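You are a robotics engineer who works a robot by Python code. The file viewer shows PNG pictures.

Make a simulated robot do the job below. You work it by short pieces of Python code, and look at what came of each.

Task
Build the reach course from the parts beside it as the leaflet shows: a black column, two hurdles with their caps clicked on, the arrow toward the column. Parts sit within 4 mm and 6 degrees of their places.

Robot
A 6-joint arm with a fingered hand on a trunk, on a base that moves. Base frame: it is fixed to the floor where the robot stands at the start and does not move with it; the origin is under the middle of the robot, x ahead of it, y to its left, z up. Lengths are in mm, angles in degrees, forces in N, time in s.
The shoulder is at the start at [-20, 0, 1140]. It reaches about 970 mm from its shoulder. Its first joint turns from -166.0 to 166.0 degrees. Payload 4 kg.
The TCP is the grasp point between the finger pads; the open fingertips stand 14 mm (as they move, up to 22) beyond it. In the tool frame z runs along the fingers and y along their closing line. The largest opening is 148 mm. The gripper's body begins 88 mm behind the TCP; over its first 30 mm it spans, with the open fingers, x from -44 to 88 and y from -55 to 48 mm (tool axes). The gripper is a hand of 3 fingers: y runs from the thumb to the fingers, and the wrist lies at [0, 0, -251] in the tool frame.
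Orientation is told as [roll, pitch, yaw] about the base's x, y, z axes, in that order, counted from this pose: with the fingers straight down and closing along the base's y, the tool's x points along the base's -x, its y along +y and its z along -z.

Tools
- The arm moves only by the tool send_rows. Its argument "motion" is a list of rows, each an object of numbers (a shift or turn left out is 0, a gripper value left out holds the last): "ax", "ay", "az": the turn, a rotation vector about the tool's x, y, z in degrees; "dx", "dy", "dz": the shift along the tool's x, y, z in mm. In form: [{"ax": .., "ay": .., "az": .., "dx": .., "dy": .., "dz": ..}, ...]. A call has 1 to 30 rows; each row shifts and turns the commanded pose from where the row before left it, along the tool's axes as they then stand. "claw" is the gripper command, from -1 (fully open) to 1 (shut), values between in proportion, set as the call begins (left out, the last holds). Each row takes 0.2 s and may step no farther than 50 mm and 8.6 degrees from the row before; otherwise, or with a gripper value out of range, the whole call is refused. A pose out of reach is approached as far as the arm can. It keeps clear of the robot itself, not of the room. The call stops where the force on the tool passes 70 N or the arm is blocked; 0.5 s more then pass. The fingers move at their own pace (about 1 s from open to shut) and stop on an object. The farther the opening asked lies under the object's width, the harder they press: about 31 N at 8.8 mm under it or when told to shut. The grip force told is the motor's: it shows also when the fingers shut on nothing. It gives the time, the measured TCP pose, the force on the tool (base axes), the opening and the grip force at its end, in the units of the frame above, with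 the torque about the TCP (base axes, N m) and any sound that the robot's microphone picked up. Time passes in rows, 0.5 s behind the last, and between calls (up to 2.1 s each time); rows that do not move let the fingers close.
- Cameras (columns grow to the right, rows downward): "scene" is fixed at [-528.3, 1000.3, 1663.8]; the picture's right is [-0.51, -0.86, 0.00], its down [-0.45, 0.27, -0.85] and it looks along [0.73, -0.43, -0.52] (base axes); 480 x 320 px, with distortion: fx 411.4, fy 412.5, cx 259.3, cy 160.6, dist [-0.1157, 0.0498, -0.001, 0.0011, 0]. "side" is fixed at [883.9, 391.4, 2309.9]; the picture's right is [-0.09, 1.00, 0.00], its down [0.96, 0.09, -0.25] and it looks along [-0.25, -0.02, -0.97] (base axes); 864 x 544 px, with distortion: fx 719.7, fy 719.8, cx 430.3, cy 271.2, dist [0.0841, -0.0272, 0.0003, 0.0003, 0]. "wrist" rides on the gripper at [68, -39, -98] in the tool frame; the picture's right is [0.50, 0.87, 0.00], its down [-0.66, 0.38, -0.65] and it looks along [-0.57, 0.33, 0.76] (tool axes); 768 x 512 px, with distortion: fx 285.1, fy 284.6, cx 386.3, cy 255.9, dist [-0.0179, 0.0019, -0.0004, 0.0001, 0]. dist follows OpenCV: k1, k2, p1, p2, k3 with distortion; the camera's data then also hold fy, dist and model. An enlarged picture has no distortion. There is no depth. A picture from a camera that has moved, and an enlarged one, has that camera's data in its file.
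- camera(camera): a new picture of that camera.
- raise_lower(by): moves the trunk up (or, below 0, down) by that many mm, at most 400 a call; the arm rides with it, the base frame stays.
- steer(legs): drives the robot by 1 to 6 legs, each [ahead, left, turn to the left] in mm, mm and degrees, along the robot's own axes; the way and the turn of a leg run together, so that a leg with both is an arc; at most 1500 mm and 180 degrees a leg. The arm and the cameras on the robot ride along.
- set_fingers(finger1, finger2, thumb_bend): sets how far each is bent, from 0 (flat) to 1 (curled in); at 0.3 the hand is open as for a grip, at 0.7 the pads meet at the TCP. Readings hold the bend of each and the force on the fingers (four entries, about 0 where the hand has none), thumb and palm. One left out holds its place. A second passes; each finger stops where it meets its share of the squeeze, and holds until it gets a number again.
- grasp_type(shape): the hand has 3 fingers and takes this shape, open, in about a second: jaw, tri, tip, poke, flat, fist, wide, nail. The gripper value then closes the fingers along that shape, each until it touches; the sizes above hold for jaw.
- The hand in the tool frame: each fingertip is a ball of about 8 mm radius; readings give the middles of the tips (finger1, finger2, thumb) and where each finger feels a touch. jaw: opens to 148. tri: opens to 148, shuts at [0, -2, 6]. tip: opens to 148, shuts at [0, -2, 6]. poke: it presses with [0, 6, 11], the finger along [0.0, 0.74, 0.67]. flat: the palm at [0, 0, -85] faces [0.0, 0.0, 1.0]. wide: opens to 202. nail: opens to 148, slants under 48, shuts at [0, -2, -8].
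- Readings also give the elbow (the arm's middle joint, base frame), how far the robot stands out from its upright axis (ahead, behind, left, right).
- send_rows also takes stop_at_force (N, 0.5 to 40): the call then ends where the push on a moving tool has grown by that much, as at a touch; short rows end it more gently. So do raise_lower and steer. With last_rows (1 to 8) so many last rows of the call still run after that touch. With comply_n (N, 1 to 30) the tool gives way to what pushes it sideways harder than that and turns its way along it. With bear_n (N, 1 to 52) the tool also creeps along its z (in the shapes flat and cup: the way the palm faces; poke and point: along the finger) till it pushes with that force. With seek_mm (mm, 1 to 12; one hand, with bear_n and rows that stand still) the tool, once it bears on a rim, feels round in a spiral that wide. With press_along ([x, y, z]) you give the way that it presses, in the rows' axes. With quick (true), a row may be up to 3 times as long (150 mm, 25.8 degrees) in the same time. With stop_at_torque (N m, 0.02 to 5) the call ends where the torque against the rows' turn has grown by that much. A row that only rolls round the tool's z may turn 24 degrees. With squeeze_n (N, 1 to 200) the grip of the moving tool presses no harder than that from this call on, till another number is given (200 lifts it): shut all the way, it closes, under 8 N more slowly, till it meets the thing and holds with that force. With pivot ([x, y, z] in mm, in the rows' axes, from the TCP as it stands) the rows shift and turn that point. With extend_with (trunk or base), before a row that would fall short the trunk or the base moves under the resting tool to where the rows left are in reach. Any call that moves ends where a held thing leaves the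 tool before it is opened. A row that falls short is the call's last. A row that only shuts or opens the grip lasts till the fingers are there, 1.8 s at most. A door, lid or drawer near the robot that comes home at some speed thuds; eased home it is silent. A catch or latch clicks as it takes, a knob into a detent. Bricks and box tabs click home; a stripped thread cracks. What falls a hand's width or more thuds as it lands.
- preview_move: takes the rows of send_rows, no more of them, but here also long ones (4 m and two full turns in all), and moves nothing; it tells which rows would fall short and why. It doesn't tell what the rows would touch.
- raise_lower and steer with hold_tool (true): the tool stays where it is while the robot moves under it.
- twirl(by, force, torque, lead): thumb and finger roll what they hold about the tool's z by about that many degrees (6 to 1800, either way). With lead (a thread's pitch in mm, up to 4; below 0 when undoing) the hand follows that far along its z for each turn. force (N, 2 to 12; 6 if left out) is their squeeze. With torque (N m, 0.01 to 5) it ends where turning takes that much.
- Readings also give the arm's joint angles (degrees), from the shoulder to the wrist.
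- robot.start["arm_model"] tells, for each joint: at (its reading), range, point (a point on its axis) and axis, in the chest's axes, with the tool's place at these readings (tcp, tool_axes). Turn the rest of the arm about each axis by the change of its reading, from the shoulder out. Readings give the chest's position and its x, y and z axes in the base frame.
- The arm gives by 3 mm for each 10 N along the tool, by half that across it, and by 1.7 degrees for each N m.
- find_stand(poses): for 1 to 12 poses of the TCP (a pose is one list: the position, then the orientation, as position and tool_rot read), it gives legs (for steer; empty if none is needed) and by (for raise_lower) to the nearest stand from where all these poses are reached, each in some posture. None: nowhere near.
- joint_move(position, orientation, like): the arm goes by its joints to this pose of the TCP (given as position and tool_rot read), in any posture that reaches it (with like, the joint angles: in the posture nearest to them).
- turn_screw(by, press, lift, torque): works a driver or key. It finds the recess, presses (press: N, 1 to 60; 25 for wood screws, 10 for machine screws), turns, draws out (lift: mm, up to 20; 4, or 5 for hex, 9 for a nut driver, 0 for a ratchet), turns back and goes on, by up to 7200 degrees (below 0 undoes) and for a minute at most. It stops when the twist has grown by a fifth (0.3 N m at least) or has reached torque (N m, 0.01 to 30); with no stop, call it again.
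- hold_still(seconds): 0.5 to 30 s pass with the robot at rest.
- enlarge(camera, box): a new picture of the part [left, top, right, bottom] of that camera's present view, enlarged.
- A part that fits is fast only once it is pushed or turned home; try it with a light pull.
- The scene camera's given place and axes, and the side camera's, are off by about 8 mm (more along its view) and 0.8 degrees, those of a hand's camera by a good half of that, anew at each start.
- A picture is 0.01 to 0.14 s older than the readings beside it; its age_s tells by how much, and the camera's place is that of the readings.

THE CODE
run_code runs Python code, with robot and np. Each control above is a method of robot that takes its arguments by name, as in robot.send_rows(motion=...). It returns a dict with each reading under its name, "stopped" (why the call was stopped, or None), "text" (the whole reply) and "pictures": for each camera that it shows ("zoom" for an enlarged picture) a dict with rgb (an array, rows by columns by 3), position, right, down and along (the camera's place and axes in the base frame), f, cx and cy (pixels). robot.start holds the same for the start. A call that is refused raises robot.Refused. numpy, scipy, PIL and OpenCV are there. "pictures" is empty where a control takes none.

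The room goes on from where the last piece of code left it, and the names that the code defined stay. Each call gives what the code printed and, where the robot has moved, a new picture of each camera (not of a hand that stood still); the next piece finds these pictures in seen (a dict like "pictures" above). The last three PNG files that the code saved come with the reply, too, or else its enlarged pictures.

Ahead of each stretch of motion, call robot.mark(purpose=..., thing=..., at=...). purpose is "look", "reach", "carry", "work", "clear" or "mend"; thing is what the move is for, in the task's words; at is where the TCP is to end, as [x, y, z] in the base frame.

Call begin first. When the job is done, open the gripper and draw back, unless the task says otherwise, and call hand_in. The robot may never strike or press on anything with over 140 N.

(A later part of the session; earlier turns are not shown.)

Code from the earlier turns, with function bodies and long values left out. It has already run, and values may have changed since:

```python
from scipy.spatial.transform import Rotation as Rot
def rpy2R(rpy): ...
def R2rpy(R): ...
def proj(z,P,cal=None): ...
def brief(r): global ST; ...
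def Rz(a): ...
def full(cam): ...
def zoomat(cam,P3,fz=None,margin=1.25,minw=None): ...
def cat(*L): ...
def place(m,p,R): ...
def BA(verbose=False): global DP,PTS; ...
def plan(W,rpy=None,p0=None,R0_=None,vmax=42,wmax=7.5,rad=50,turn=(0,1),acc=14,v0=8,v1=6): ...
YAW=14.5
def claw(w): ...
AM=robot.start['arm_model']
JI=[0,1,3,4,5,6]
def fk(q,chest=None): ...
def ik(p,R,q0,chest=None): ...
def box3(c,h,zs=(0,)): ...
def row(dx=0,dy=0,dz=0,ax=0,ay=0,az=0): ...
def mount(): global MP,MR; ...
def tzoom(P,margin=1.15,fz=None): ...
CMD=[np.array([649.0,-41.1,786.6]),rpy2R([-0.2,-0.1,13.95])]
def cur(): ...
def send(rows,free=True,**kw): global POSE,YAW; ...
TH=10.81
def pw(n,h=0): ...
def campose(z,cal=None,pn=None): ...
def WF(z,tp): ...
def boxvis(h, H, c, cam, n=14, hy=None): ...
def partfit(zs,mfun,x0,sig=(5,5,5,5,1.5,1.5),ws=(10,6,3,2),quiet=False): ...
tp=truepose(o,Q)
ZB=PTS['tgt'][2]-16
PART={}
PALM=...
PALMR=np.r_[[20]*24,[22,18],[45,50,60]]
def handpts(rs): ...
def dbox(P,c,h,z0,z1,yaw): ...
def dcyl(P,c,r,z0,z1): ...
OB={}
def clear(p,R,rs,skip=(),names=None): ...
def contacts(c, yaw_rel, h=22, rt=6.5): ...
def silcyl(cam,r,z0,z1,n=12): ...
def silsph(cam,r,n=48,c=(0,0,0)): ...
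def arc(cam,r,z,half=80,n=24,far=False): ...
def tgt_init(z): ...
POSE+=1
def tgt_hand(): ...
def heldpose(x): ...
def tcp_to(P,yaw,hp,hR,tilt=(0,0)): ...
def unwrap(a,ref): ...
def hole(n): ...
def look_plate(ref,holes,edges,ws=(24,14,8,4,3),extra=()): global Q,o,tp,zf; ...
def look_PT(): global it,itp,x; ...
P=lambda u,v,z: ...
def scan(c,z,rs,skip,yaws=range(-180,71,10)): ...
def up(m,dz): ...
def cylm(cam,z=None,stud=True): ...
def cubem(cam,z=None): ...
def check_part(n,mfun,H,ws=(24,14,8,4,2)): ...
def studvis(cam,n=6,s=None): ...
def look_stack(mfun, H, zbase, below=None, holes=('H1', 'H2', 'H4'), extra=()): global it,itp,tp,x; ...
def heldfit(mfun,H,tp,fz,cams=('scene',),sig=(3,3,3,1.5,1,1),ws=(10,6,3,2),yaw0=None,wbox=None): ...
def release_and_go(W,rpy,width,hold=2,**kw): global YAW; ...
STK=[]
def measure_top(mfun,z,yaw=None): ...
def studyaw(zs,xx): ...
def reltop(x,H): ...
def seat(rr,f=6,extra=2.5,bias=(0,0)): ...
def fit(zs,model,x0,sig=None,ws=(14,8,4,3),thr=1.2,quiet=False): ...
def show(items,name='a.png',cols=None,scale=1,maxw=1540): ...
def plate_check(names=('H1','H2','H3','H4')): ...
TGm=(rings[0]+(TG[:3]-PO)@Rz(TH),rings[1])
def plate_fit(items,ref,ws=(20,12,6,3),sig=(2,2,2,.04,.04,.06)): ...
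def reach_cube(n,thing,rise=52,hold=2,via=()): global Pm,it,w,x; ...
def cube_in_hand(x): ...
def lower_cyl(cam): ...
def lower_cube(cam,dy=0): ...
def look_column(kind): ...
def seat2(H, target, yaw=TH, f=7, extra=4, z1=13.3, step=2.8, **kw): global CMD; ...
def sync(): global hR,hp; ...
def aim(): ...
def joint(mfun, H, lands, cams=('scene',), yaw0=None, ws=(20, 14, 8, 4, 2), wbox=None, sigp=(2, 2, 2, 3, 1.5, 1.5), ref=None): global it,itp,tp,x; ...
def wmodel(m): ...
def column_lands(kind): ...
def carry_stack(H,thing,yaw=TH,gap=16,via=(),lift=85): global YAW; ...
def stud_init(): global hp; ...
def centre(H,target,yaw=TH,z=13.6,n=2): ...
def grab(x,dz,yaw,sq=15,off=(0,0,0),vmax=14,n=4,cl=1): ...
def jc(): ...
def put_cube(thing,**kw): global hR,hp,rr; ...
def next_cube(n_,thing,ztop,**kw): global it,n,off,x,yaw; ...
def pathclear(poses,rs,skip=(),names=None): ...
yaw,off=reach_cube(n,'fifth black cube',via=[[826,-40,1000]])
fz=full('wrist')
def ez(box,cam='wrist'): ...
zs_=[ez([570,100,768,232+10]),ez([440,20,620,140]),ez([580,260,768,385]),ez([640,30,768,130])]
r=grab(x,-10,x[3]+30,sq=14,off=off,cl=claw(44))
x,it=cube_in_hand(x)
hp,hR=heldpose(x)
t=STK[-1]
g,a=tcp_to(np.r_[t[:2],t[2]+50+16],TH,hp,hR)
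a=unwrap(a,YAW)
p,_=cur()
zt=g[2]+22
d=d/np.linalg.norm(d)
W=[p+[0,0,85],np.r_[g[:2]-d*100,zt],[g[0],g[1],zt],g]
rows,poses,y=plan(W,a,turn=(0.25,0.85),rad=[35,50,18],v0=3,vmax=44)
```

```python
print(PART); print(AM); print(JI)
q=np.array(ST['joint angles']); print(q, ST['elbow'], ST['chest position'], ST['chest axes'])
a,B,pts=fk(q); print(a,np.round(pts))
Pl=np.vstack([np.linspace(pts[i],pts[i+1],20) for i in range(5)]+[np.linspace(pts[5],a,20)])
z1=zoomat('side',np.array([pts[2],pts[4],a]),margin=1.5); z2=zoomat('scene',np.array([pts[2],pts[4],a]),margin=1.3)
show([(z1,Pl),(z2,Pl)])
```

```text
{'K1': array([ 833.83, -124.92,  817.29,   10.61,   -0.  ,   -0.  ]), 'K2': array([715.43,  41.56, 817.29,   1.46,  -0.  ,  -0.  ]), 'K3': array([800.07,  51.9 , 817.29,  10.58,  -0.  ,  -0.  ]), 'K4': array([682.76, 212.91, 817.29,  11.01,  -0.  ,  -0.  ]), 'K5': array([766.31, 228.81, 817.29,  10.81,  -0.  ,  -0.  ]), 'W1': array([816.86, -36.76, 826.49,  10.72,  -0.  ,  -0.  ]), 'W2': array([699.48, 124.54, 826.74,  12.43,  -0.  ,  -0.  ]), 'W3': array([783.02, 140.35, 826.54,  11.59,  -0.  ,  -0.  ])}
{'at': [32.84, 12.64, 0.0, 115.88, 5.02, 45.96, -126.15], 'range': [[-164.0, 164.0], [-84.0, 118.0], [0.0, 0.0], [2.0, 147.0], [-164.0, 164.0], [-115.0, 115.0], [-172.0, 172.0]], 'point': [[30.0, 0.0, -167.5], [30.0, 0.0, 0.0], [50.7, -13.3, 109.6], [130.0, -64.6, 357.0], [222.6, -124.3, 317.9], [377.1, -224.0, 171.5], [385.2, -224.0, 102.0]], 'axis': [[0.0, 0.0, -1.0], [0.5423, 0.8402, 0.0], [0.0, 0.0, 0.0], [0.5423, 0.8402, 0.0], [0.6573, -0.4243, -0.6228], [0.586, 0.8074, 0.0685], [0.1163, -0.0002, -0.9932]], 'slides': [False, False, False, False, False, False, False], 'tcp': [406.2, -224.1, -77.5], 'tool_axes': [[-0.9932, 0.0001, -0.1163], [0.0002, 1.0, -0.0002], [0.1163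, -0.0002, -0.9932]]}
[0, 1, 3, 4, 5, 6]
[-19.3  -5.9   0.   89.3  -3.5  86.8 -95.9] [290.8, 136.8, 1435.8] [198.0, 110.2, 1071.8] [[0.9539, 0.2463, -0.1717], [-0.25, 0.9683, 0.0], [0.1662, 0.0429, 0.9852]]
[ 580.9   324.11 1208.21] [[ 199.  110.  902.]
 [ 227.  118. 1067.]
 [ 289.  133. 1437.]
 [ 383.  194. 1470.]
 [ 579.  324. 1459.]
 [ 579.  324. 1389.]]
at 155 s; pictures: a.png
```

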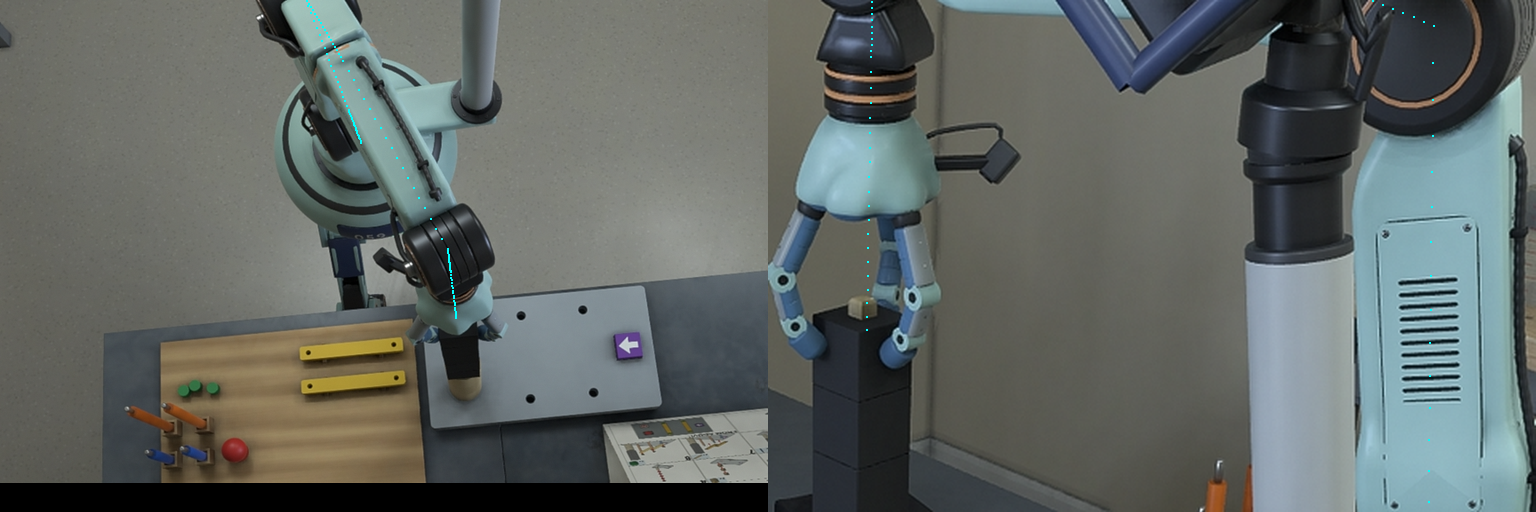

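```python
cp,cR=campose(z1); dist=(pts[4]-cp)@cR[:,2]; print('mm/px',dist/z1['f']*z1['rgb'].shape[1]/768)
COL=np.array([585.2,325.0])
def dcol(P):
    a_=dbox(P,COL,25.5,967,1218,TH); b_=dcyl(P,COL,28.5,787,968); c_=np.linalg.norm(P-[*COL,1249],axis=1)-21.5
    return np.minimum(np.minimum(a_,b_),c_)
def armpts(q,chest=None):
    a,B,pts=fk(q,chest); w=pts[4]; e=pts[3]
    P=[np.linspace(e,w,24),w[None],np.linspace(w,a-B[:,2]*160,6),np.linspace(pts[1],pts[2],10)]
    r=[np.full(24,36.),[56.],np.full(6,40.),np.full(10,55.)]
    return np.vstack(P),np.concatenate(r)
def chest_at(du,dv,dz=0,dyaw=0):
    c0=np.array(ST['chest position']); b0=np.array([263.7,130.9,0]); Rr=Rz(dyaw)
    return {'chest position':b0+Rr@(c0-b0)+Rz(TH)@[du,dv,dz],'chest axes':(Rr@np.array(ST['chest axes']).T).T}
def armclear(p,yaw,chest=None,q0=None):
    q,e=ik(np.array(p,float),rpy2R([0,0,yaw]),[0,20,0,110,0,45,-90-yaw] if q0 is None else q0,chest)
    P,r=armpts(q,chest); return float((dcol(P)-r).min()),q[JI].round(0),round(e,1)
tests={'H2 o':(*pw('H2')[:2],945),'H2 o+':(*pw('H2')[:2],985),'H1 o':(*pw('H1')[:2],945),'H4 b':(*pw('H4')[:2],865),'H2 cap':(*pw('H2')[:2],990),'bar':(537,119,790),'capD':(803,-85,785),'o1':(704,-170,945),'o1+':(704,-170,1100),'b1':(759,-159,865)}
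for du,dv,dz in [(0,0,0),(0,0,90),(0,120,0),(0,200,0),(-40,180,0),(-40,180,60)]:
    ch=chest_at(du,dv,dz); print('---',du,dv,dz)
    for k,v in tests.items(): print('  ',k,*armclear(v,-60,ch))
```

```text
mm/px 1.007326779764967
--- 0 0 0
   H2 o 14.40740052299681 [-28.  18. 103.  -6.  51.  16.] 0.0
   H2 o+ 23.08852711050875 [-28.  15. 100.  -6.  57.  16.] 0.0
   H1 o 67.07278853361177 [-41.   4. 127. -10.  43.  32.] 0.0
   H4 b 67.25798582151978 [-37.  33.  91.  -8.  48.  27.] 0.0
   H2 cap 24.679500075363535 [-28.  14. 100.  -6.  57.  16.] 0.0
   bar 122.33908941896436 [ 14.  20. 141.  14.  10. -44.] 0.0
   capD 210.3196470693863 [ 34.  48.  77.   8.  47. -54.] 0.0
   o1 256.5230529424817 [ 48.  28.  88.   9.  58. -67.] 0.0
   o1+ 263.89977058022066 [ 50.  22.  73.   8.  80. -66.] 0.0
   b1 241.61279249114938 [ 43.  40.  80.   8.  53. -63.] 0.0
--- 0 0 90
   H2 o 21.10466947846703 [-27.  26. 106.  -7.  39.  17.] 0.0
   H2 o+ 30.736310944628627 [-27.  22. 105.  -7.  44.  16.] 0.0
   H1 o 67.07505376402864 [-39.  15. 130. -14.  27.  35.] 0.0
   H4 b 82.00281825416218 [-36.  43.  92.  -9.  38.  28.] 0.0
   H2 cap 31.892723951244847 [-27.  22. 105.  -6.  45.  16.] 0.0
   bar 122.31359102687324 [ 14.  37. 138. -30.  -5.   1.] 0.0
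   capD 213.2000441345993 [ 33.  58.  73.   8.  41. -55.] 0.0
   o1 267.8150672100658 [ 46.  36.  91.  10.  47. -68.] 0.0
   o1+ 280.80132390841976 [ 49.  24.  83.   8.  66. -67.] 0.0
   b1 248.60842497751878 [ 42.  48.  80.   9.  45. -64.] 0.0
--- 0 120 0
   H2 o 28.904913075058687 [-14.  11. 113.  -3.  47.   0.] 0.0
   H2 o+ 30.729061613770213 [-14.   7. 110.  -3.  53.   0.] 0.0
   H1 o 67.058849154458 [-23.  -7. 138.  -6.  40.  12.] 0.0
   H4 b 102.19142862209247 [-26.  25. 107.  -7.  40.  15.] 0.0
   H2 cap 31.88558033176409 [-14.   7. 110.  -3.  54.  -0.] 0.0
   bar 122.35685821095657 [ 34.  23. 134.  21.  16. -69.] 0.0
   capD 156.86541544779078 [ 43.  60.  52.   8.  60. -62.] 0.0
   o1 202.1129755241161 [ 56.  43.  62.   9.  69. -74.] 0.0
   o1+ 209.37813819386383 [ 58.  42.  39.   8.  94. -72.] 0.0
   b1 190.46651256646763 [ 51.  55.  51.   8.  68. -69.] 0.0
--- 0 200 0
   H2 o 28.897690920763097 [ -3.   9. 116.  -1.  46. -12.] 0.0
   H2 o+ 30.722057518258453 [ -3.   5. 113.  -1.  52. -12.] 0.0
   H1 o 67.04538662708316 [ -6. -10. 142.  -2.  39.  -8.] 0.0
   H4 b 123.6542345654546 [-17.  20. 114.  -5.  36.   5.] 0.0
   H2 cap 31.87867505527592 [ -3.   5. 113.  -1.  53. -12.] 0.0
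   bar 109.90564104461356 [ 44.  28. 125.  19.  21. -77.] 0.0
   capD 134.23878619363566 [ 48.  80.  12.   7.  80. -64.] 6.9
   o1 183.56142678883478 [ 60.  62.  26.   9.  87. -75.] 0.0
   o1+ 189.21638978197163 [ 62.  57.  12.   9. 103. -74.] 29.7
   b1 170.73011199041127 [ 55.  75.  12.   8.  86. -71.] 14.1
--- -40 180 0
   H2 o 28.899049224954254 [ -5.  14. 107.  -1.  49. -10.] 0.0
   H2 o+ 30.723379006271415 [ -5.  11. 105.  -1.  55. -10.] 0.0
   H1 o 67.04730917683595 [ -9.  -5. 135.  -2.  40.  -5.] 0.0
   H4 b 120.06012566260443 [-18.  25. 105.  -5.  41.   5.] 0.0
   H2 cap 31.879978198086548 [ -5.  10. 104.  -1.  55. -10.] 0.0
   bar 120.64328630320995 [ 38.  29. 121.  16.  23. -68.] 0.0
   capD 157.45575493234824 [ 44.  80.  12.   7.  79. -61.] 19.3
   o1 214.73232244903602 [ 56.  68.  12.   8.  94. -71.] 2.3
   o1+ 214.13932503063643 [ 58.  57.  12.   9. 102. -71.] 36.0
   b1 195.7508893728008 [ 52.  74.  12.   8.  85. -67.] 22.7
--- -40 180 60
   H2 o 28.899117991726712 [ -5.  20. 110.  -1.  41. -10.] 0.0
   H2 o+ 30.723428396114116 [ -5.  16. 108.  -1.  46. -10.] 0.0
   H1 o 67.0477232531216 [ -9.   4. 138.  -3.  28.  -4.] 0.0
   H4 b 125.10464704330852 [-17.  32. 105.  -5.  34.   6.] 0.0
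   H2 cap 31.880025040533653 [ -5.  15. 108.  -1.  47. -10.] 0.0
   bar 118.52671817923493 [ 37.  37. 120.  22.  16. -74.] 0.0
   capD 157.6400680392828 [ 44.  84.  12.   7.  74. -61.] 23.1
   o1 209.12648354447748 [ 55.  66.  26.   8.  82. -72.] 0.0
   o1+ 214.42399211160364 [ 57.  61.  12.   9.  99. -71.] 20.0
   b1 195.7724385131718 [ 51.  79.  12.   8.  80. -67.] 21.5
at 155 s; pictures: none, as the robot has not moved
```

```python
BALL=np.array([733.6,-52.8,798.4])
zs=[zoomat('side',box3(BALL,25,(22,-31))),zoomat('scene',box3(BALL,25,(22,-31)))]
def knobm(cam,z=None,r=20.8,rf=17,hc=31.1):
    # origin at the ball's centre
    L=[silsph(cam,r,60)]
    el=np.degrees(np.arctan2(cam[2],np.hypot(cam[0],cam[1])))
    if el<45: L+= [silcyl(cam,rf,-hc+1,-hc+12,8),arc(cam,rf,-hc,75,20)]
    elif el<66: L+=[arc(cam,rf,-hc,50,20)]
    return cat(*L)
def km(s,z):
    return place(knobm(campose(z)[0]-s[:3],None,s[3],s[4],s[2]-ZB),s[:3],np.eye(3))
s=fit(zs,km,[*BALL,20.8,17],[3,3,3,2,2],ws=(8,4,2))
def crop(z,P,h=130):
    c=proj(z,P); w=dict(z); x0=int(c[0]-h*1.5); y0=int(c[1]-h); x0=max(x0,0); y0=max(y0,0)
    w['rgb']=z['rgb'][y0:y0+2*h,x0:x0+3*h]; w['cx']=z['cx']-x0; w['cy']=z['cy']-y0; return w
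show([(crop(z,BALL,90),km(s,z)[0][::2]) for z in zs]+[(crop(z,BALL,90),None) for z in zs],scale=2.8)
scan(BALL,803.5,(38,38,38),('ball',),range(-110,-30,5))
```

```text
fit [733.44 -52.95 798.03  20.79  16.53] inl 0.88 med 0.23
-110:-13b2 -105:-17b2 -100:-14b2 -95:-9b2 -90:-5hb2 -85:-4hb2 -80:-3hb2 -75:-3b2 -70:-3b2 -65:-2b2 -60:-1b2 -55:-2b2 -50:-3b2 -45:-3b2 -40:-3b2 -35:-5o2
at 155 s; pictures: a.png
```

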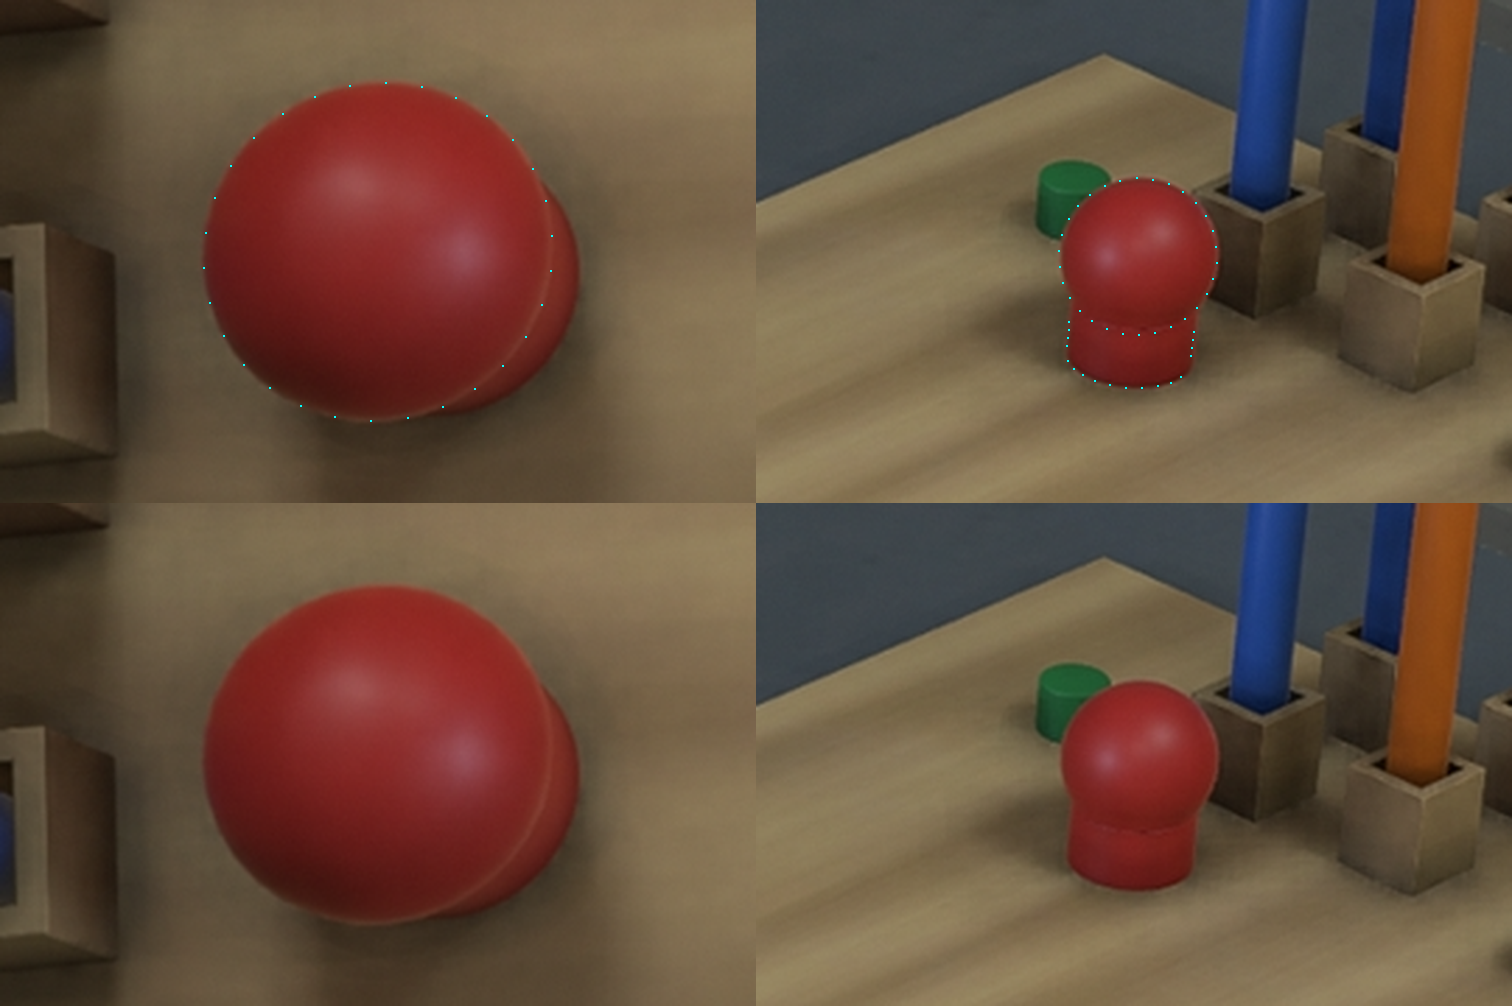

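```python
BALL=s[:3].copy(); print(PALM.round(0).tolist()[:60],PALMR[:60])
def tiltR(yaw,az,t):
    # hand's top leans toward azimuth az by t degrees
    ax=np.array([-np.sin(np.radians(az)),np.cos(np.radians(az)),0]); return Rot.from_rotvec(ax*t,degrees=True).as_matrix()@rpy2R([0,0,yaw])
def palmbox(p,R):
    out={}
    for n_,top in(('b2',901),('o2',981),('b1',901),('o1',981)):
        if n_ not in OB: continue
        zz=np.linspace(800,top,40); P=np.c_[np.tile(PTS[n_][:2],(40,1)),zz]; rr=np.where(zz>top-22,4,8)
        q_=(P-p)@R-[0,0,-135]; d=abs(q_)-[44,48,50]; out[n_]=float((np.linalg.norm(np.maximum(d,0),axis=1)+np.minimum(d.max(1),0)-rr).min())
    return min(out.values())
for t in(8,12,15):
  for az in(70,90,105):
    L=[]
    for y in range(-75,-40,5):
        R=tiltR(y,az,t); p=BALL-R@[0,0,5]; d,n_=clear(p,R,(36,36,36),('ball',)); L.append('%d:%.0f%s/%.0f'%(y,d,n_,palmbox(p,R)))
    print(t,az,' '.join(L))
```

```text
[[35.0, 0.0, -102.0], [35.0, 0.0, -120.0], [30.0, 17.0, -102.0], [30.0, 17.0, -120.0], [18.0, 30.0, -102.0], [18.0, 30.0, -120.0], [0.0, 35.0, -102.0], [0.0, 35.0, -120.0], [-17.0, 30.0, -102.0], [-17.0, 30.0, -120.0], [-30.0, 17.0, -102.0], [-30.0, 17.0, -120.0], [-35.0, 0.0, -102.0], [-35.0, 0.0, -120.0], [-30.0, -18.0, -102.0], [-30.0, -18.0, -120.0], [-18.0, -30.0, -102.0], [-18.0, -30.0, -120.0], [-0.0, -35.0, -102.0], [-0.0, -35.0, -120.0], [18.0, -30.0, -102.0], [18.0, -30.0, -120.0], [30.0, -18.0, -102.0], [30.0, -18.0, -120.0], [73.0, -41.0, -103.0], [55.0, -32.0, -115.0], [0.0, 0.0, -160.0], [0.0, 0.0, -200.0], [0.0, 0.0, -251.0]] [20 20 20 20 20 20 20 20 20 20 20 20 20 20 20 20 20 20 20 20 20 20 20 20 22 18 45 50 60]
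8 70 -75:1hb2/14 -70:3hb2/14 -65:6hb2/15 -60:9hb2/13 -55:10b2/11 -50:10b2/8 -45:9o2/5
8 90 -75:1hb2/13 -70:4hb2/13 -65:6hb2/14 -60:9hb2/16 -55:12hb2/14 -50:12b2/12 -45:9o2/9
8 105 -75:2hb2/12 -70:4hb2/11 -65:7hb2/11 -60:9hb2/13 -55:12hb2/16 -50:12b2/14 -45:9o2/11
12 70 -75:1hb2/21 -70:4hb2/21 -65:6hb2/20 -60:9hb2/18 -55:12hb2/15 -50:15ho2/12 -45:13ho2/8
12 90 -75:2hb2/20 -70:4hb2/19 -65:7hb2/19 -60:10hb2/21 -55:12hb2/20 -50:14ho2/17 -45:12ho2/14
12 105 -75:3hb2/19 -70:5hb2/17 -65:7hb2/16 -60:10hb2/17 -55:13hb2/19 -50:14ho2/20 -45:12ho2/17
15 70 -75:2hb2/26 -70:4hb2/26 -65:6hb2/24 -60:9hb2/21 -55:12hb2/18 -50:15hb2/15 -45:13ho2/11
15 90 -75:3hb2/25 -70:5hb2/24 -65:7hb2/24 -60:10hb2/25 -55:13hb2/24 -50:14ho2/21 -45:13ho2/18
15 105 -75:4hb2/24 -70:6hb2/21 -65:8hb2/20 -60:11hb2/20 -55:13hb2/22 -50:14ho2/25 -45:12ho2/22
at 155 s; pictures: none, as the robot has not moved
```

```python
OB['col']=dcol
RK=tiltR(-52,95,10); gK=BALL-RK@[0,0,5]; hov=gK-RK@[0,0,48]
CMD[0]=tp[0].copy(); CMD[1]=tp[1].copy(); p=tp[0]
d=(hov-p)[:2]; d/=np.linalg.norm(d)
W=[p+[0,0,52],np.r_[p[:2]+d*125,p[2]+52],hov-RK@[0,0,60]+[0,25,0],hov]
rows,poses,y=plan(W,R2rpy(RK),rad=[14,45,45],v0=6,vmax=46,turn=(0.12,0.85))
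print(len(rows),R2rpy(RK))
for o_ in pathclear(poses,(42,42,42),skip=('ball',)): print(o_)
print(robot.preview_move(motion=rows)['text'][:300])
print(clear(gK,RK,(36,36,36),('ball',)))
```

```text
20 [ -5.49  -8.37 -51.6 ]
(-0.08058259272162616, 'col', 0, array([ 581.,  324., 1220.]))
(9.153000223061518, 'col', 1, array([ 581.,  324., 1245.]))
(-6.76576945094547, 'col', 2, array([ 591.,  298., 1260.]))
(19.488179468334415, 'col', 3, array([ 608.,  257., 1260.]))
(57.207338573226906, 'col', 4, array([ 625.,  218., 1253.]))
(83.30884637681272, 'col', 5, array([ 637.,  191., 1231.]))
(94.6516491667395, 'col', 6, array([ 645.,  173., 1203.]))
(103.30128877336122, 'col', 7, array([ 653.,  157., 1177.]))
(113.79730224902096, 'col', 8, array([ 660.,  141., 1152.]))
(123.74233242057227, 'col', 9, array([ 668.,  126., 1127.]))
(135.51902024284584, 'col', 10, array([ 675.,  111., 1102.]))
(147.7581642996574, 'col', 11, array([ 683.,   95., 1076.]))
(157.98154307137216, 'o2', 12, array([ 690.,   78., 1049.]))
(133.79343163728234, 'o2', 13, array([ 699.,   60., 1020.]))
(109.98369571155492, 'o2', 14, array([709.,  40., 987.]))
(86.7415851943029, 'o2', 15, array([720.,  17., 951.]))
(63.0923189825391, 'o2', 16, array([728.,  -5., 914.]))
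(43.15039364780691, 'o2', 17, array([732., -25., 882.]))
(30.529323383310533, 'o2', 18, array([732., -38., 861.]))
(24.464255949599313, 'o2', 19, array([733., -44., 850.]))
every row is in reach
fingertips at the last pose, as now bent (base frame): [[731.0, -16.0, 840.0], [768.0, -56.0, 846.0], [708.0, -63.0, 847.0]]
(14.192893944325679, 'hb2')
at 155 s; pictures: scene, wrist, side
```

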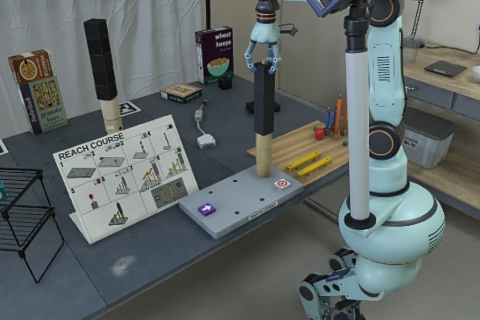

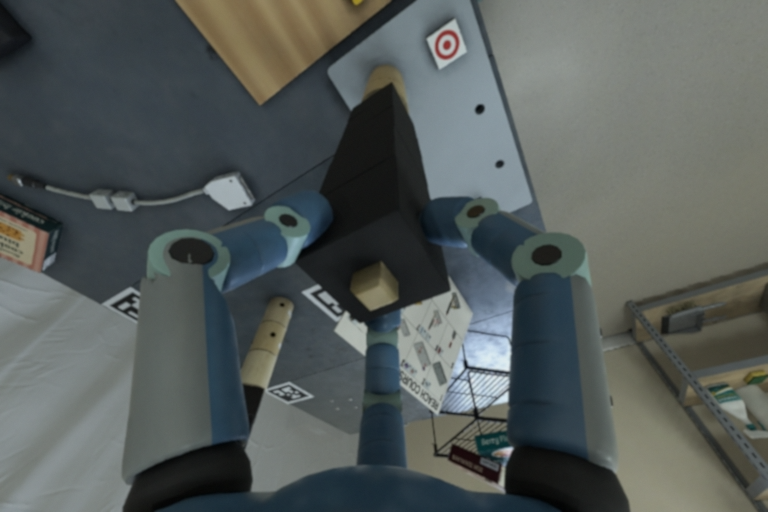

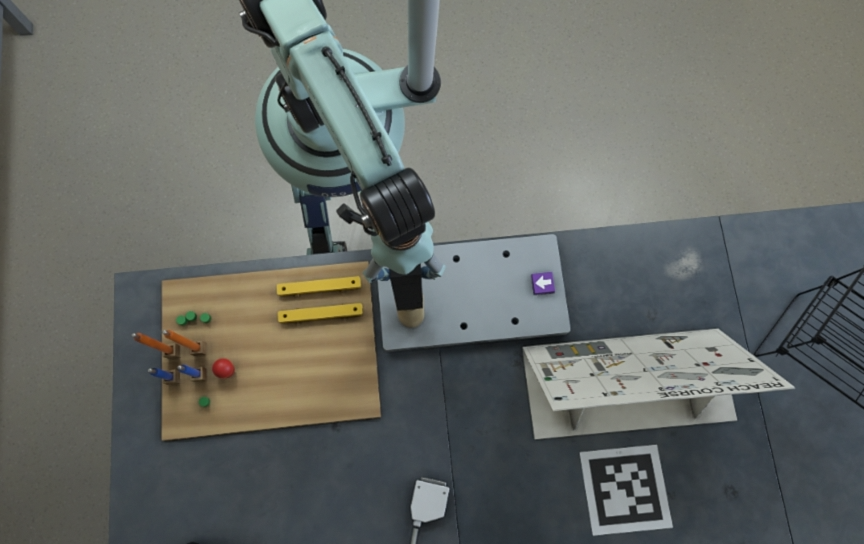

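```python
robot.mark(purpose='reach',thing='red knob',at=[round(v) for v in gK])
r=release_and_go(W,R2rpy(RK),76,2,rad=[14,45,45],v0=6,vmax=46,turn=(0.12,0.85))
it0=measure_top(cubem,430)
p,R=cur(); z=tzoom((box3(BALL,24,(21,-31))-p)@R,1.15); w=WF(z,(p,R))
m=knobm(campose(w)[0]-BALL,None,20.8,16.55,30.75)
xb=fit([w],lambda s,z:place(m,s,np.eye(3)),BALL,[4,4,2],ws=(24,14,8,4,2)); print('seen-known',xb-BALL)
show([(w,m[0]+xb)]+it0[1:])
```

```text
22 rows STOP: None | t 161.0 | position [736.5, -41.5, 848.6] | tool_rot [-5.3, -8.2, -51.4] | contact_force [0.5, 0.3, -0.4] | ft_torque [0.02, 0.03, -0.04] | grip_width 76.1 | finger_force 0.1 | bend [0.5, 0.49, 0.49] | finger forces [0.0, 0.0, 0.0, 0.0, 0.0, 0.1] | fingertips [[38.9, 22.7, 4.4], [-39.9, 22.8, 5.8], [0.2, -46.2, 6.3]]
   > joints allow a turn about the tool's z of: [210.0, -120.0]
   e [ 3.86  2.28 -1.63] [ 0.25 -0.04  0.22] q [ 28.  30. 101.  -8.  38. -46.]
fit [ 584.99  325.73 1218.02   10.43    0.18    0.13] inl 0.87 med 0.40
top part [  0.1    0.91 430.11] yaw -0.3768666016177544
fit [733.21 -53.2  800.24] inl 0.86 med 0.40
seen-known [-0.23 -0.25  2.21]
at 161 s; pictures: scene, wrist, side, a.png
```

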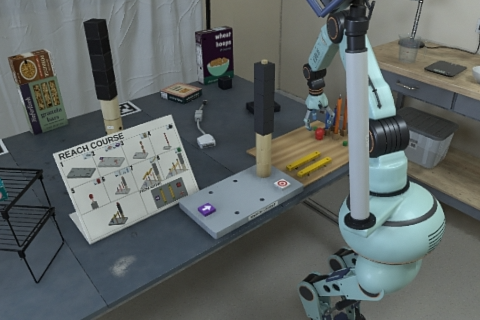

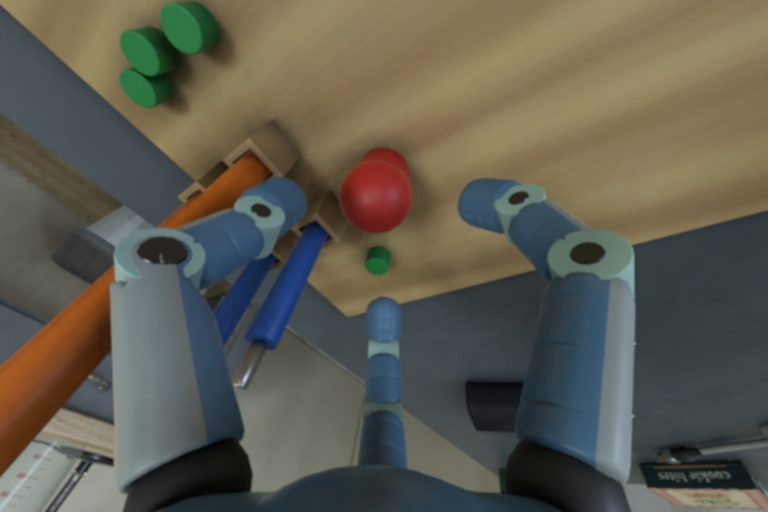

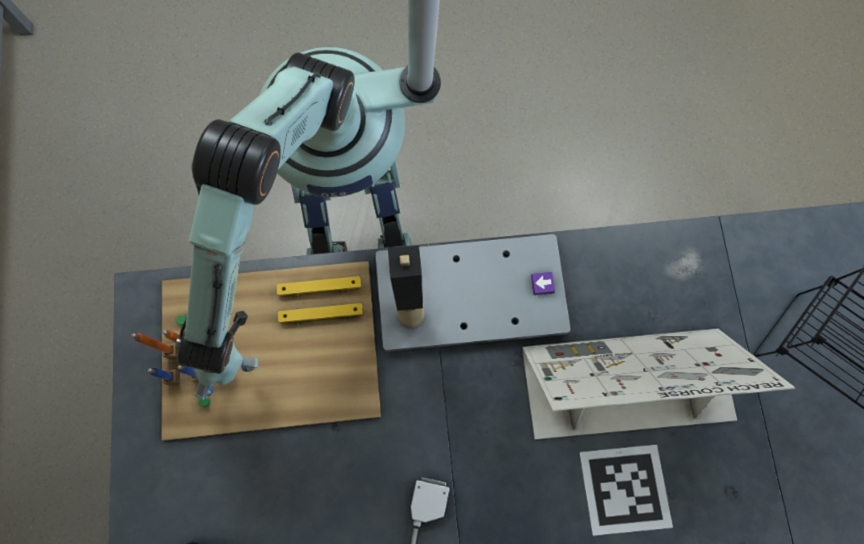

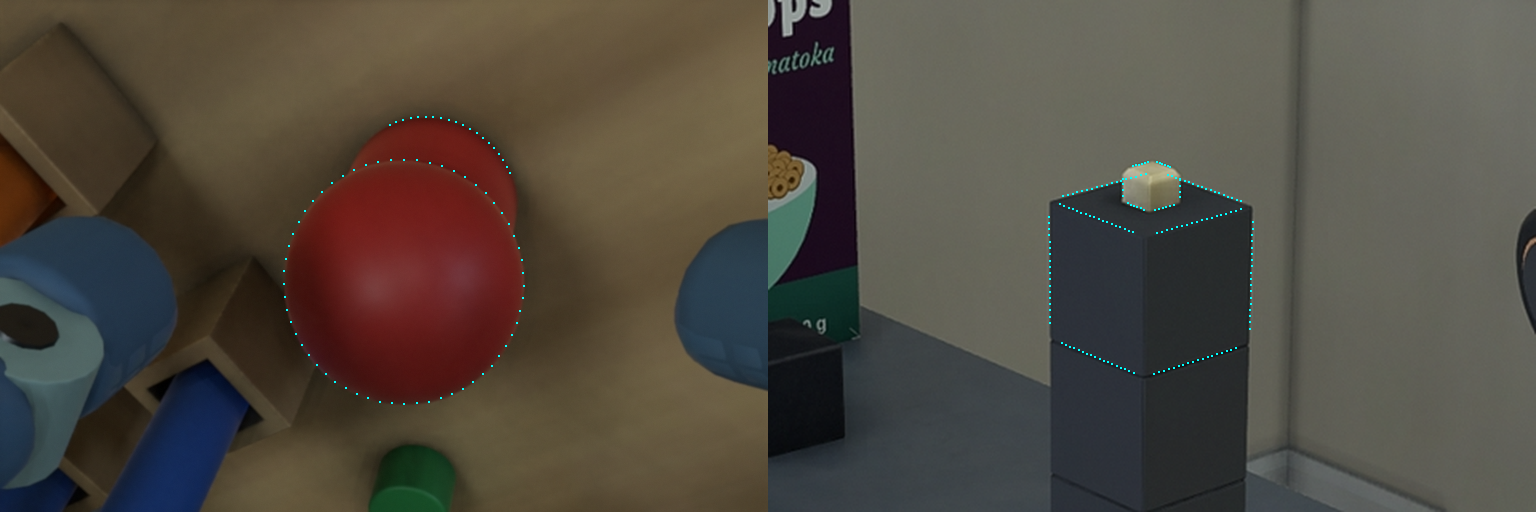

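```python
SAVE_KN=dict(fz=full('wrist'),zs=[ez([100,0,265,115]),ez([160,100,340,220]),ez([200,280,380,400])],cmd=cur())
s=fit([w],lambda s,z:place(knobm(campose(w)[0]-BALL,None,s[3],s[4],30.75),s[:3],np.eye(3)),[*BALL,20.9,16.6],[3,3,.3,.3,.5],ws=(6,4,2)); xb=s[:3]
g=xb-RK@[0,0,5]
rows,poses,y=plan([g],R2rpy(RK),vmax=14)
r=send(rows,claw=claw(56)); assert not r['stopped']
r=send([row()]*4,claw=1,squeeze_n=14)
p,R=cur(); z=tzoom((box3(BALL,24,(21,-31))-p)@R,1.15); w=WF(z,(p,R))
def knobh(cam,z=None): return knobm(cam,None,20.9,16.6,30.75)
x,it=partfit([w],knobh,[*xb,TH,0,0],(3,3,3,.01,2,2),(16,8,4,2)); print('in tool',(x[:3]-p)@R)
show(it)
```

```text
fit [734.39 -54.07 798.09  21.07  17.02] inl 0.88 med 0.33
STOP: None | t 162.3 | position [734.1, -52.6, 803.0] | tool_rot [-5.8, -8.4, -51.3] | contact_force [0.1, 0.2, -0.4] | ft_torque [0.0, 0.01, -0.02] | grip_width 56.0 | finger_force 0.0 | bend [0.55, 0.55, 0.55] | finger forces [0.0, 0.0, 0.0, 0.1, 0.0, 0.1] | fingertips [[30.6, 17.9, 5.2], [-29.8, 17.9, 6.0], [0.5, -35.7, 6.6]]
   > joints allow a turn about the tool's z of: [210.0, -120.0]
   e [-0.22  0.61 -0.01] [-0.21  0.23  0.25] q [ 29.  35. 100.  -9.  33. -44.]
STOP: None | t 164.0 | position [734.1, -52.4, 803.0] | tool_rot [-5.8, -8.4, -51.3] | contact_force [-0.6, 0.7, -0.5] | ft_torque [0.0, 0.03, -0.03] | grip_width 36.4 | finger_force 14.2 | bend [0.6, 0.62, 0.61] | finger forces [12.2, 11.0, 0.0, 0.0, 11.2, 0.1] | fingertips [[23.3, 13.3, 5.3], [-20.3, 11.9, 4.9], [0.6, -22.6, 5.1]]
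   > mean force: [-0.03, -0.04, 0.12]
   > touch: [[19.4, 9.7, 5.6], [-16.1, 9.9, 3.1], [-0.1, -17.7, 3.2]]
   > joints allow a turn about the tool's z of: [210.0, -120.0]
   e [-0.16  0.66 -0.01] [-0.16  0.17  0.19] q [ 29.  35. 100.  -9.  33. -44.]
fit [734.65 -51.52 800.47  10.81  -1.26  -0.2 ] inl 0.79 med 0.24
in tool [1.17 1.42 2.26]
at 164 s; pictures: scene, wrist, side, a.png
```

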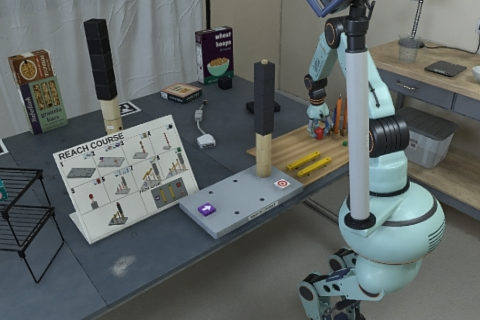

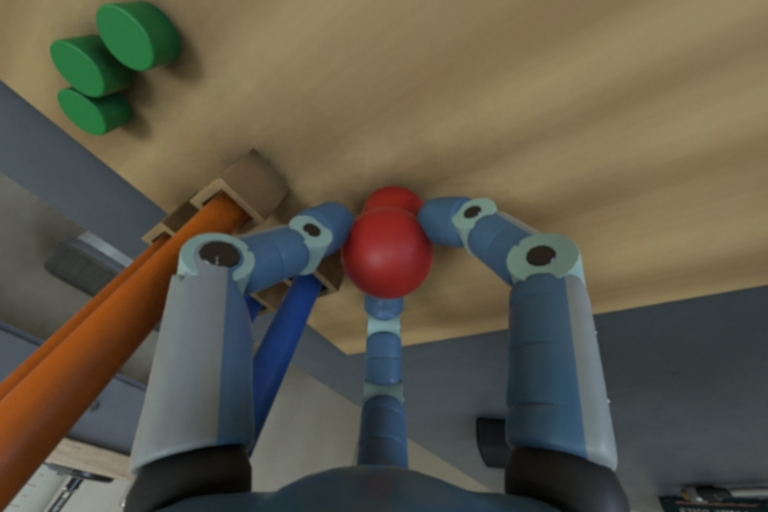

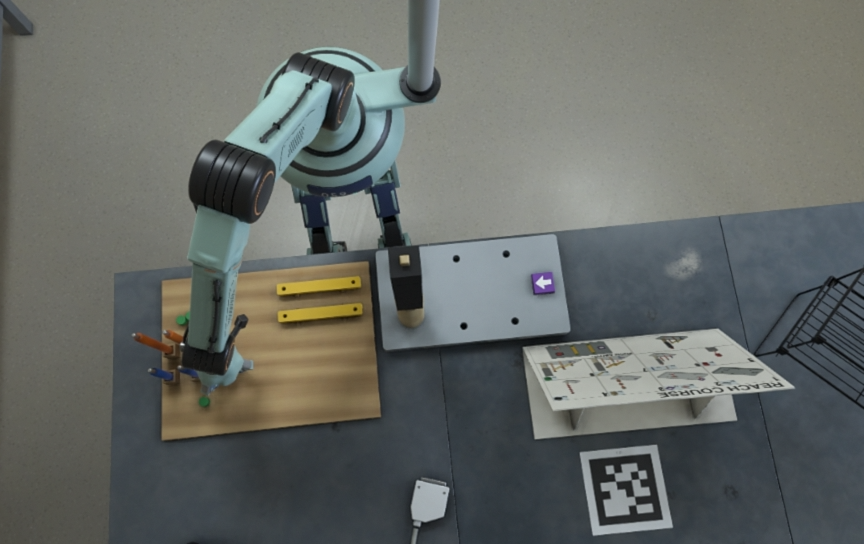

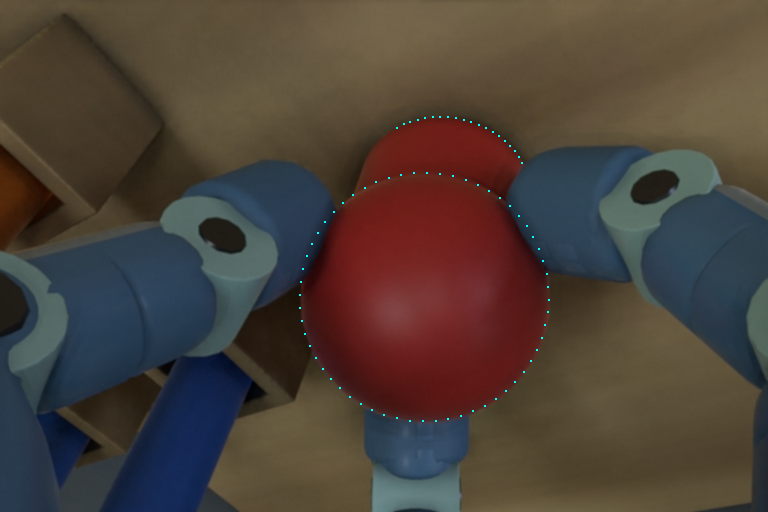

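```python
SAVE_KN2=dict(fz=full('wrist'),zs=[ez([20,0,230,140]),ez([140,130,320,250])],cmd=cur())
def knobh(cam,z=None): return knobm(cam,None,21.05,17.0,30.75)
x,it=partfit([w],knobh,x,(3,3,3,.01,1.5,1.5),(6,4,2)); print('in tool',(x[:3]-p)@R)
hp,hR=heldpose(x); HK=30.75
t=STK[-1]; g,a=tcp_to(np.r_[t[:2],t[2]+HK+16],10.6,hp,hR); a=unwrap(a,YAW); p,R=cur()
zt=g[2]+22; d=(g-p)[:2]; d=d/np.linalg.norm(d)
W=[p-R@[0,0,80],np.r_[g[:2]-d*110,zt],[g[0],g[1],zt],g]
rows,poses,y=plan(W,a,turn=(0.25,0.85),rad=[35,50,18],v0=3,vmax=44)
OB.pop('ball'); print(len(rows),a)
print([('%.0f%s'%o_[:2]) for o_ in pathclear(poses,(25,25,25))])
t_=robot.preview_move(motion=rows)['text'].split('\n')[0]; assert 'every row' in t_,t_
assert min(o_[0] for o_ in pathclear(poses,(25,25,25))[:-4])>10
robot.mark(purpose='carry',thing='red knob',at=[round(g[0]),round(g[1]),round(g[2]-16)])
r=send(rows)
def top_lands():
    t=STK[-1]; p,R=cur(); cam=(p+R@MP-t[:3])@Rz(t[3])
    return [place(boxvis(25,50,1.0,cam,18),t[:3],Rz(t[3])),wmodel((TGm[0][::2],TGm[1][::2]))]
joint(knobh,HK,top_lands(),ws=(16,10,6,3,2),wbox=box3([0,0,0],24,(21,-31)),sigp=(1.5,1.5,1.5,.01,2,2),yaw0=10.6); rr=reltop(x,HK); sync()
show(it)
```

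```text
fit [735.16 -51.8  799.88  10.81  -1.64  -0.64] inl 0.76 med 0.23
in tool [0.72 1.71 2.9 ]
19 [ -5.1   -6.7  -51.75]
['20hb2', '25o2', '33o2', '50o2', '77o2', '104o2', '133o2', '162col', '140col', '117col', '97col', '83col', '70col', '56col', '40col', '16col', '0col', '-1col', '-6col']
STOP: None | t 168.5 | position [582.8, 323.4, 1267.9] | tool_rot [-4.9, -6.7, -51.9] | contact_force [-0.1, 0.0, 0.0] | ft_torque [-0.01, -0.01, 0.0] | grip_width 36.4 | finger_force 14.2 | bend [0.61, 0.62, 0.61] | finger forces [13.1, 11.1, 0.0, 0.0, 10.8, 0.1] | fingertips [[23.3, 13.3, 5.3], [-20.3, 11.9, 4.9], [0.6, -22.6, 5.1]]
   > touch: [[19.3, 9.7, 3.7], [-16.5, 9.7, 3.3], [-0.3, -18.0, 3.1]]
   > joints allow a turn about the tool's z of: [170.0, -170.0]
   e [-1.29 -1.15  0.03] [ 0.13 -0.15 -0.13] q [-24.  -1.  74. -11. 103.  -1.]
fit [-2.63 -0.51 -0.87 -0.01 -0.13 -0.03 -0.05 -0.03 -0.68 -0.   -0.1   0.15] inl 0.50 med 0.35
true tcp [ 581.14  323.76 1267.  ] [ -4.95  -6.79 -51.83] in tool [0.67 1.67 2.22]
bottom rel. to the top part (u,v,z) [-2.92 -0.1  15.82] yaw -0.2736733787832346 tilt [ 0.2  -0.16]
at 168 s; pictures: scene, wrist, side, a.png
```

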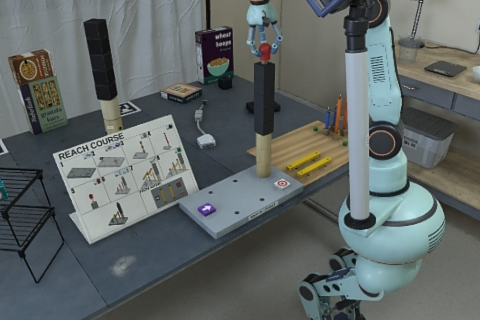

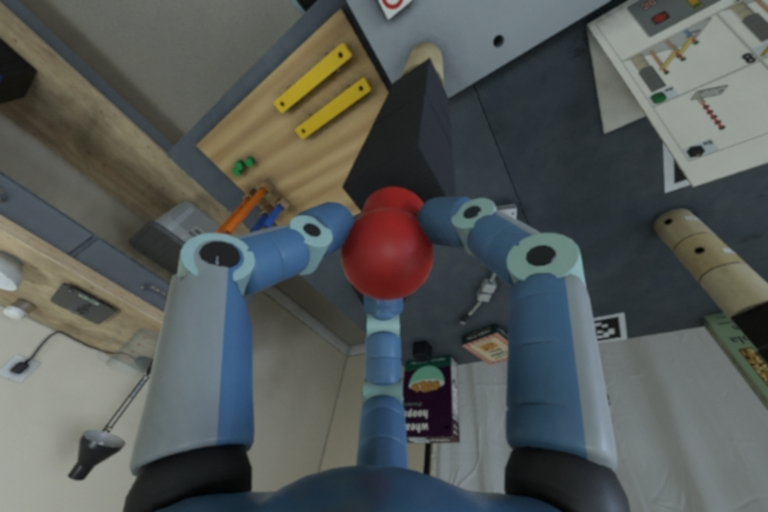

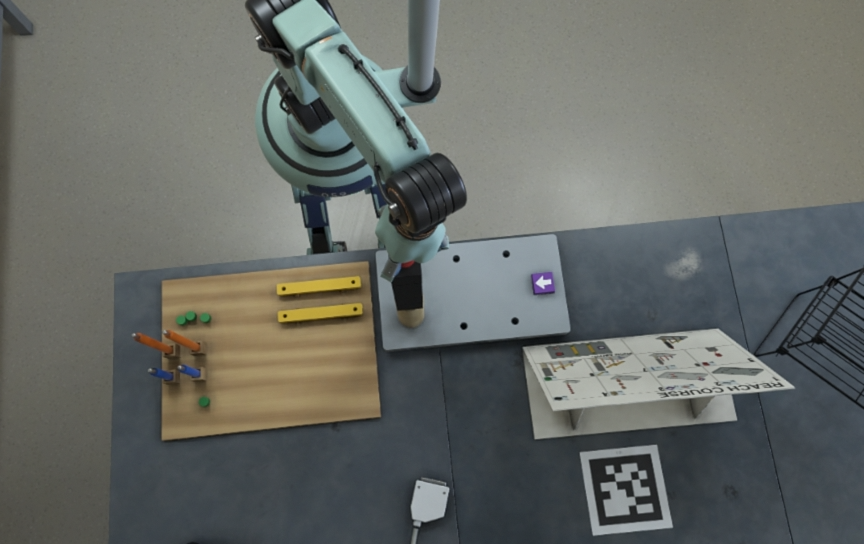

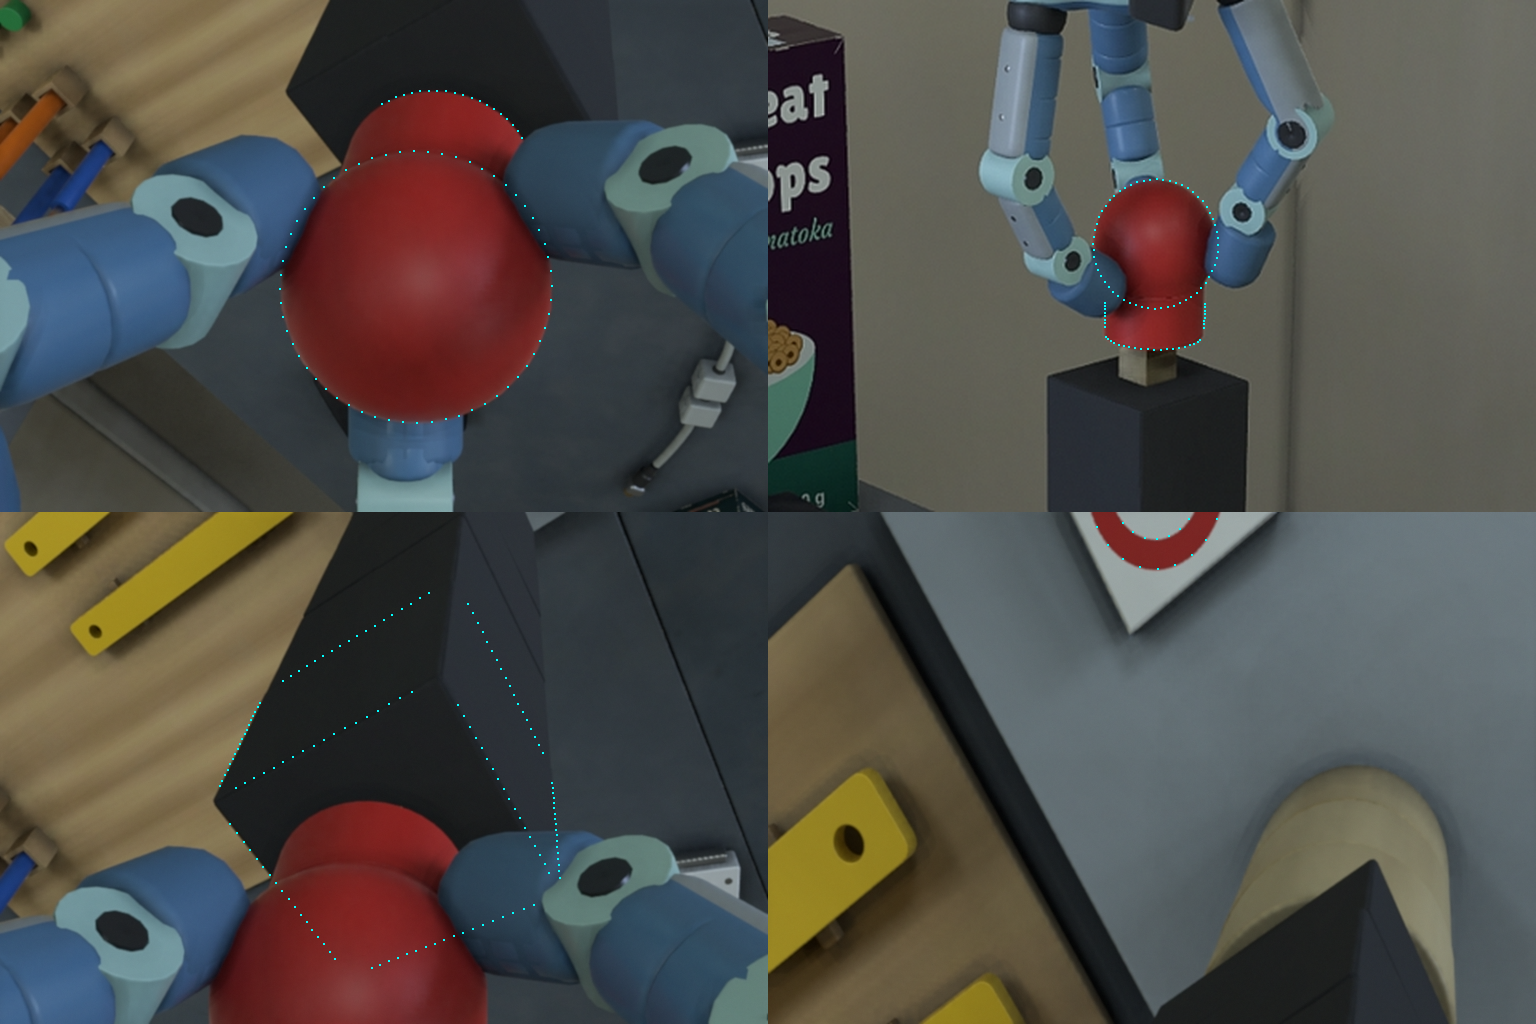

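```python
r=seat2(HK,STK[-1][:3],yaw=10.55,z1=14.0)
joint(knobh,HK,top_lands(),ws=(16,10,6,3,2),wbox=box3([0,0,0],24,(21,-31)),sigp=(1.5,1.5,1.5,.01,2,2),yaw0=10.6); rr=reltop(x,HK); sync()
show(it[:2])
```

```text
STOP: None | t 170.4 | position [585.9, 326.5, 1249.5] | tool_rot [-5.4, -6.8, -52.0] | contact_force [0.4, -0.6, 3.7] | ft_torque [0.04, -0.05, -0.01] | grip_width 36.9 | finger_force 13.5 | bend [0.62, 0.62, 0.61] | finger forces [13.7, 11.2, 0.0, 0.0, 10.8, 0.1] | fingertips [[21.8, 11.8, 4.2], [-20.8, 10.8, 4.9], [0.6, -22.6, 5.1]]
   > touch: [[17.4, 9.6, 3.4], [-17.2, 8.9, 2.7], [0.7, -18.0, 2.8]]
   > joints allow a turn about the tool's z of: [170.0, -170.0]
   e [1.82 1.97 2.31] [-0.08  0.18 -0.24] q [-24.  -1.  77. -11. 100.  -0.]
fit [-0.91 -0.33 -0.64  0.09 -0.04 -0.04 -0.89 -0.41 -1.46 -0.    0.21  0.41] inl 0.40 med 0.44
true tcp [ 584.08  325.18 1249.71] [ -5.16  -6.79 -51.89] in tool [-0.22  1.27  0.76]
bottom rel. to the top part (u,v,z) [0.02 0.07 0.11] yaw -0.42506568382243337 tilt [0.26 0.42]
at 170 s; pictures: scene, wrist, side, a.png
```

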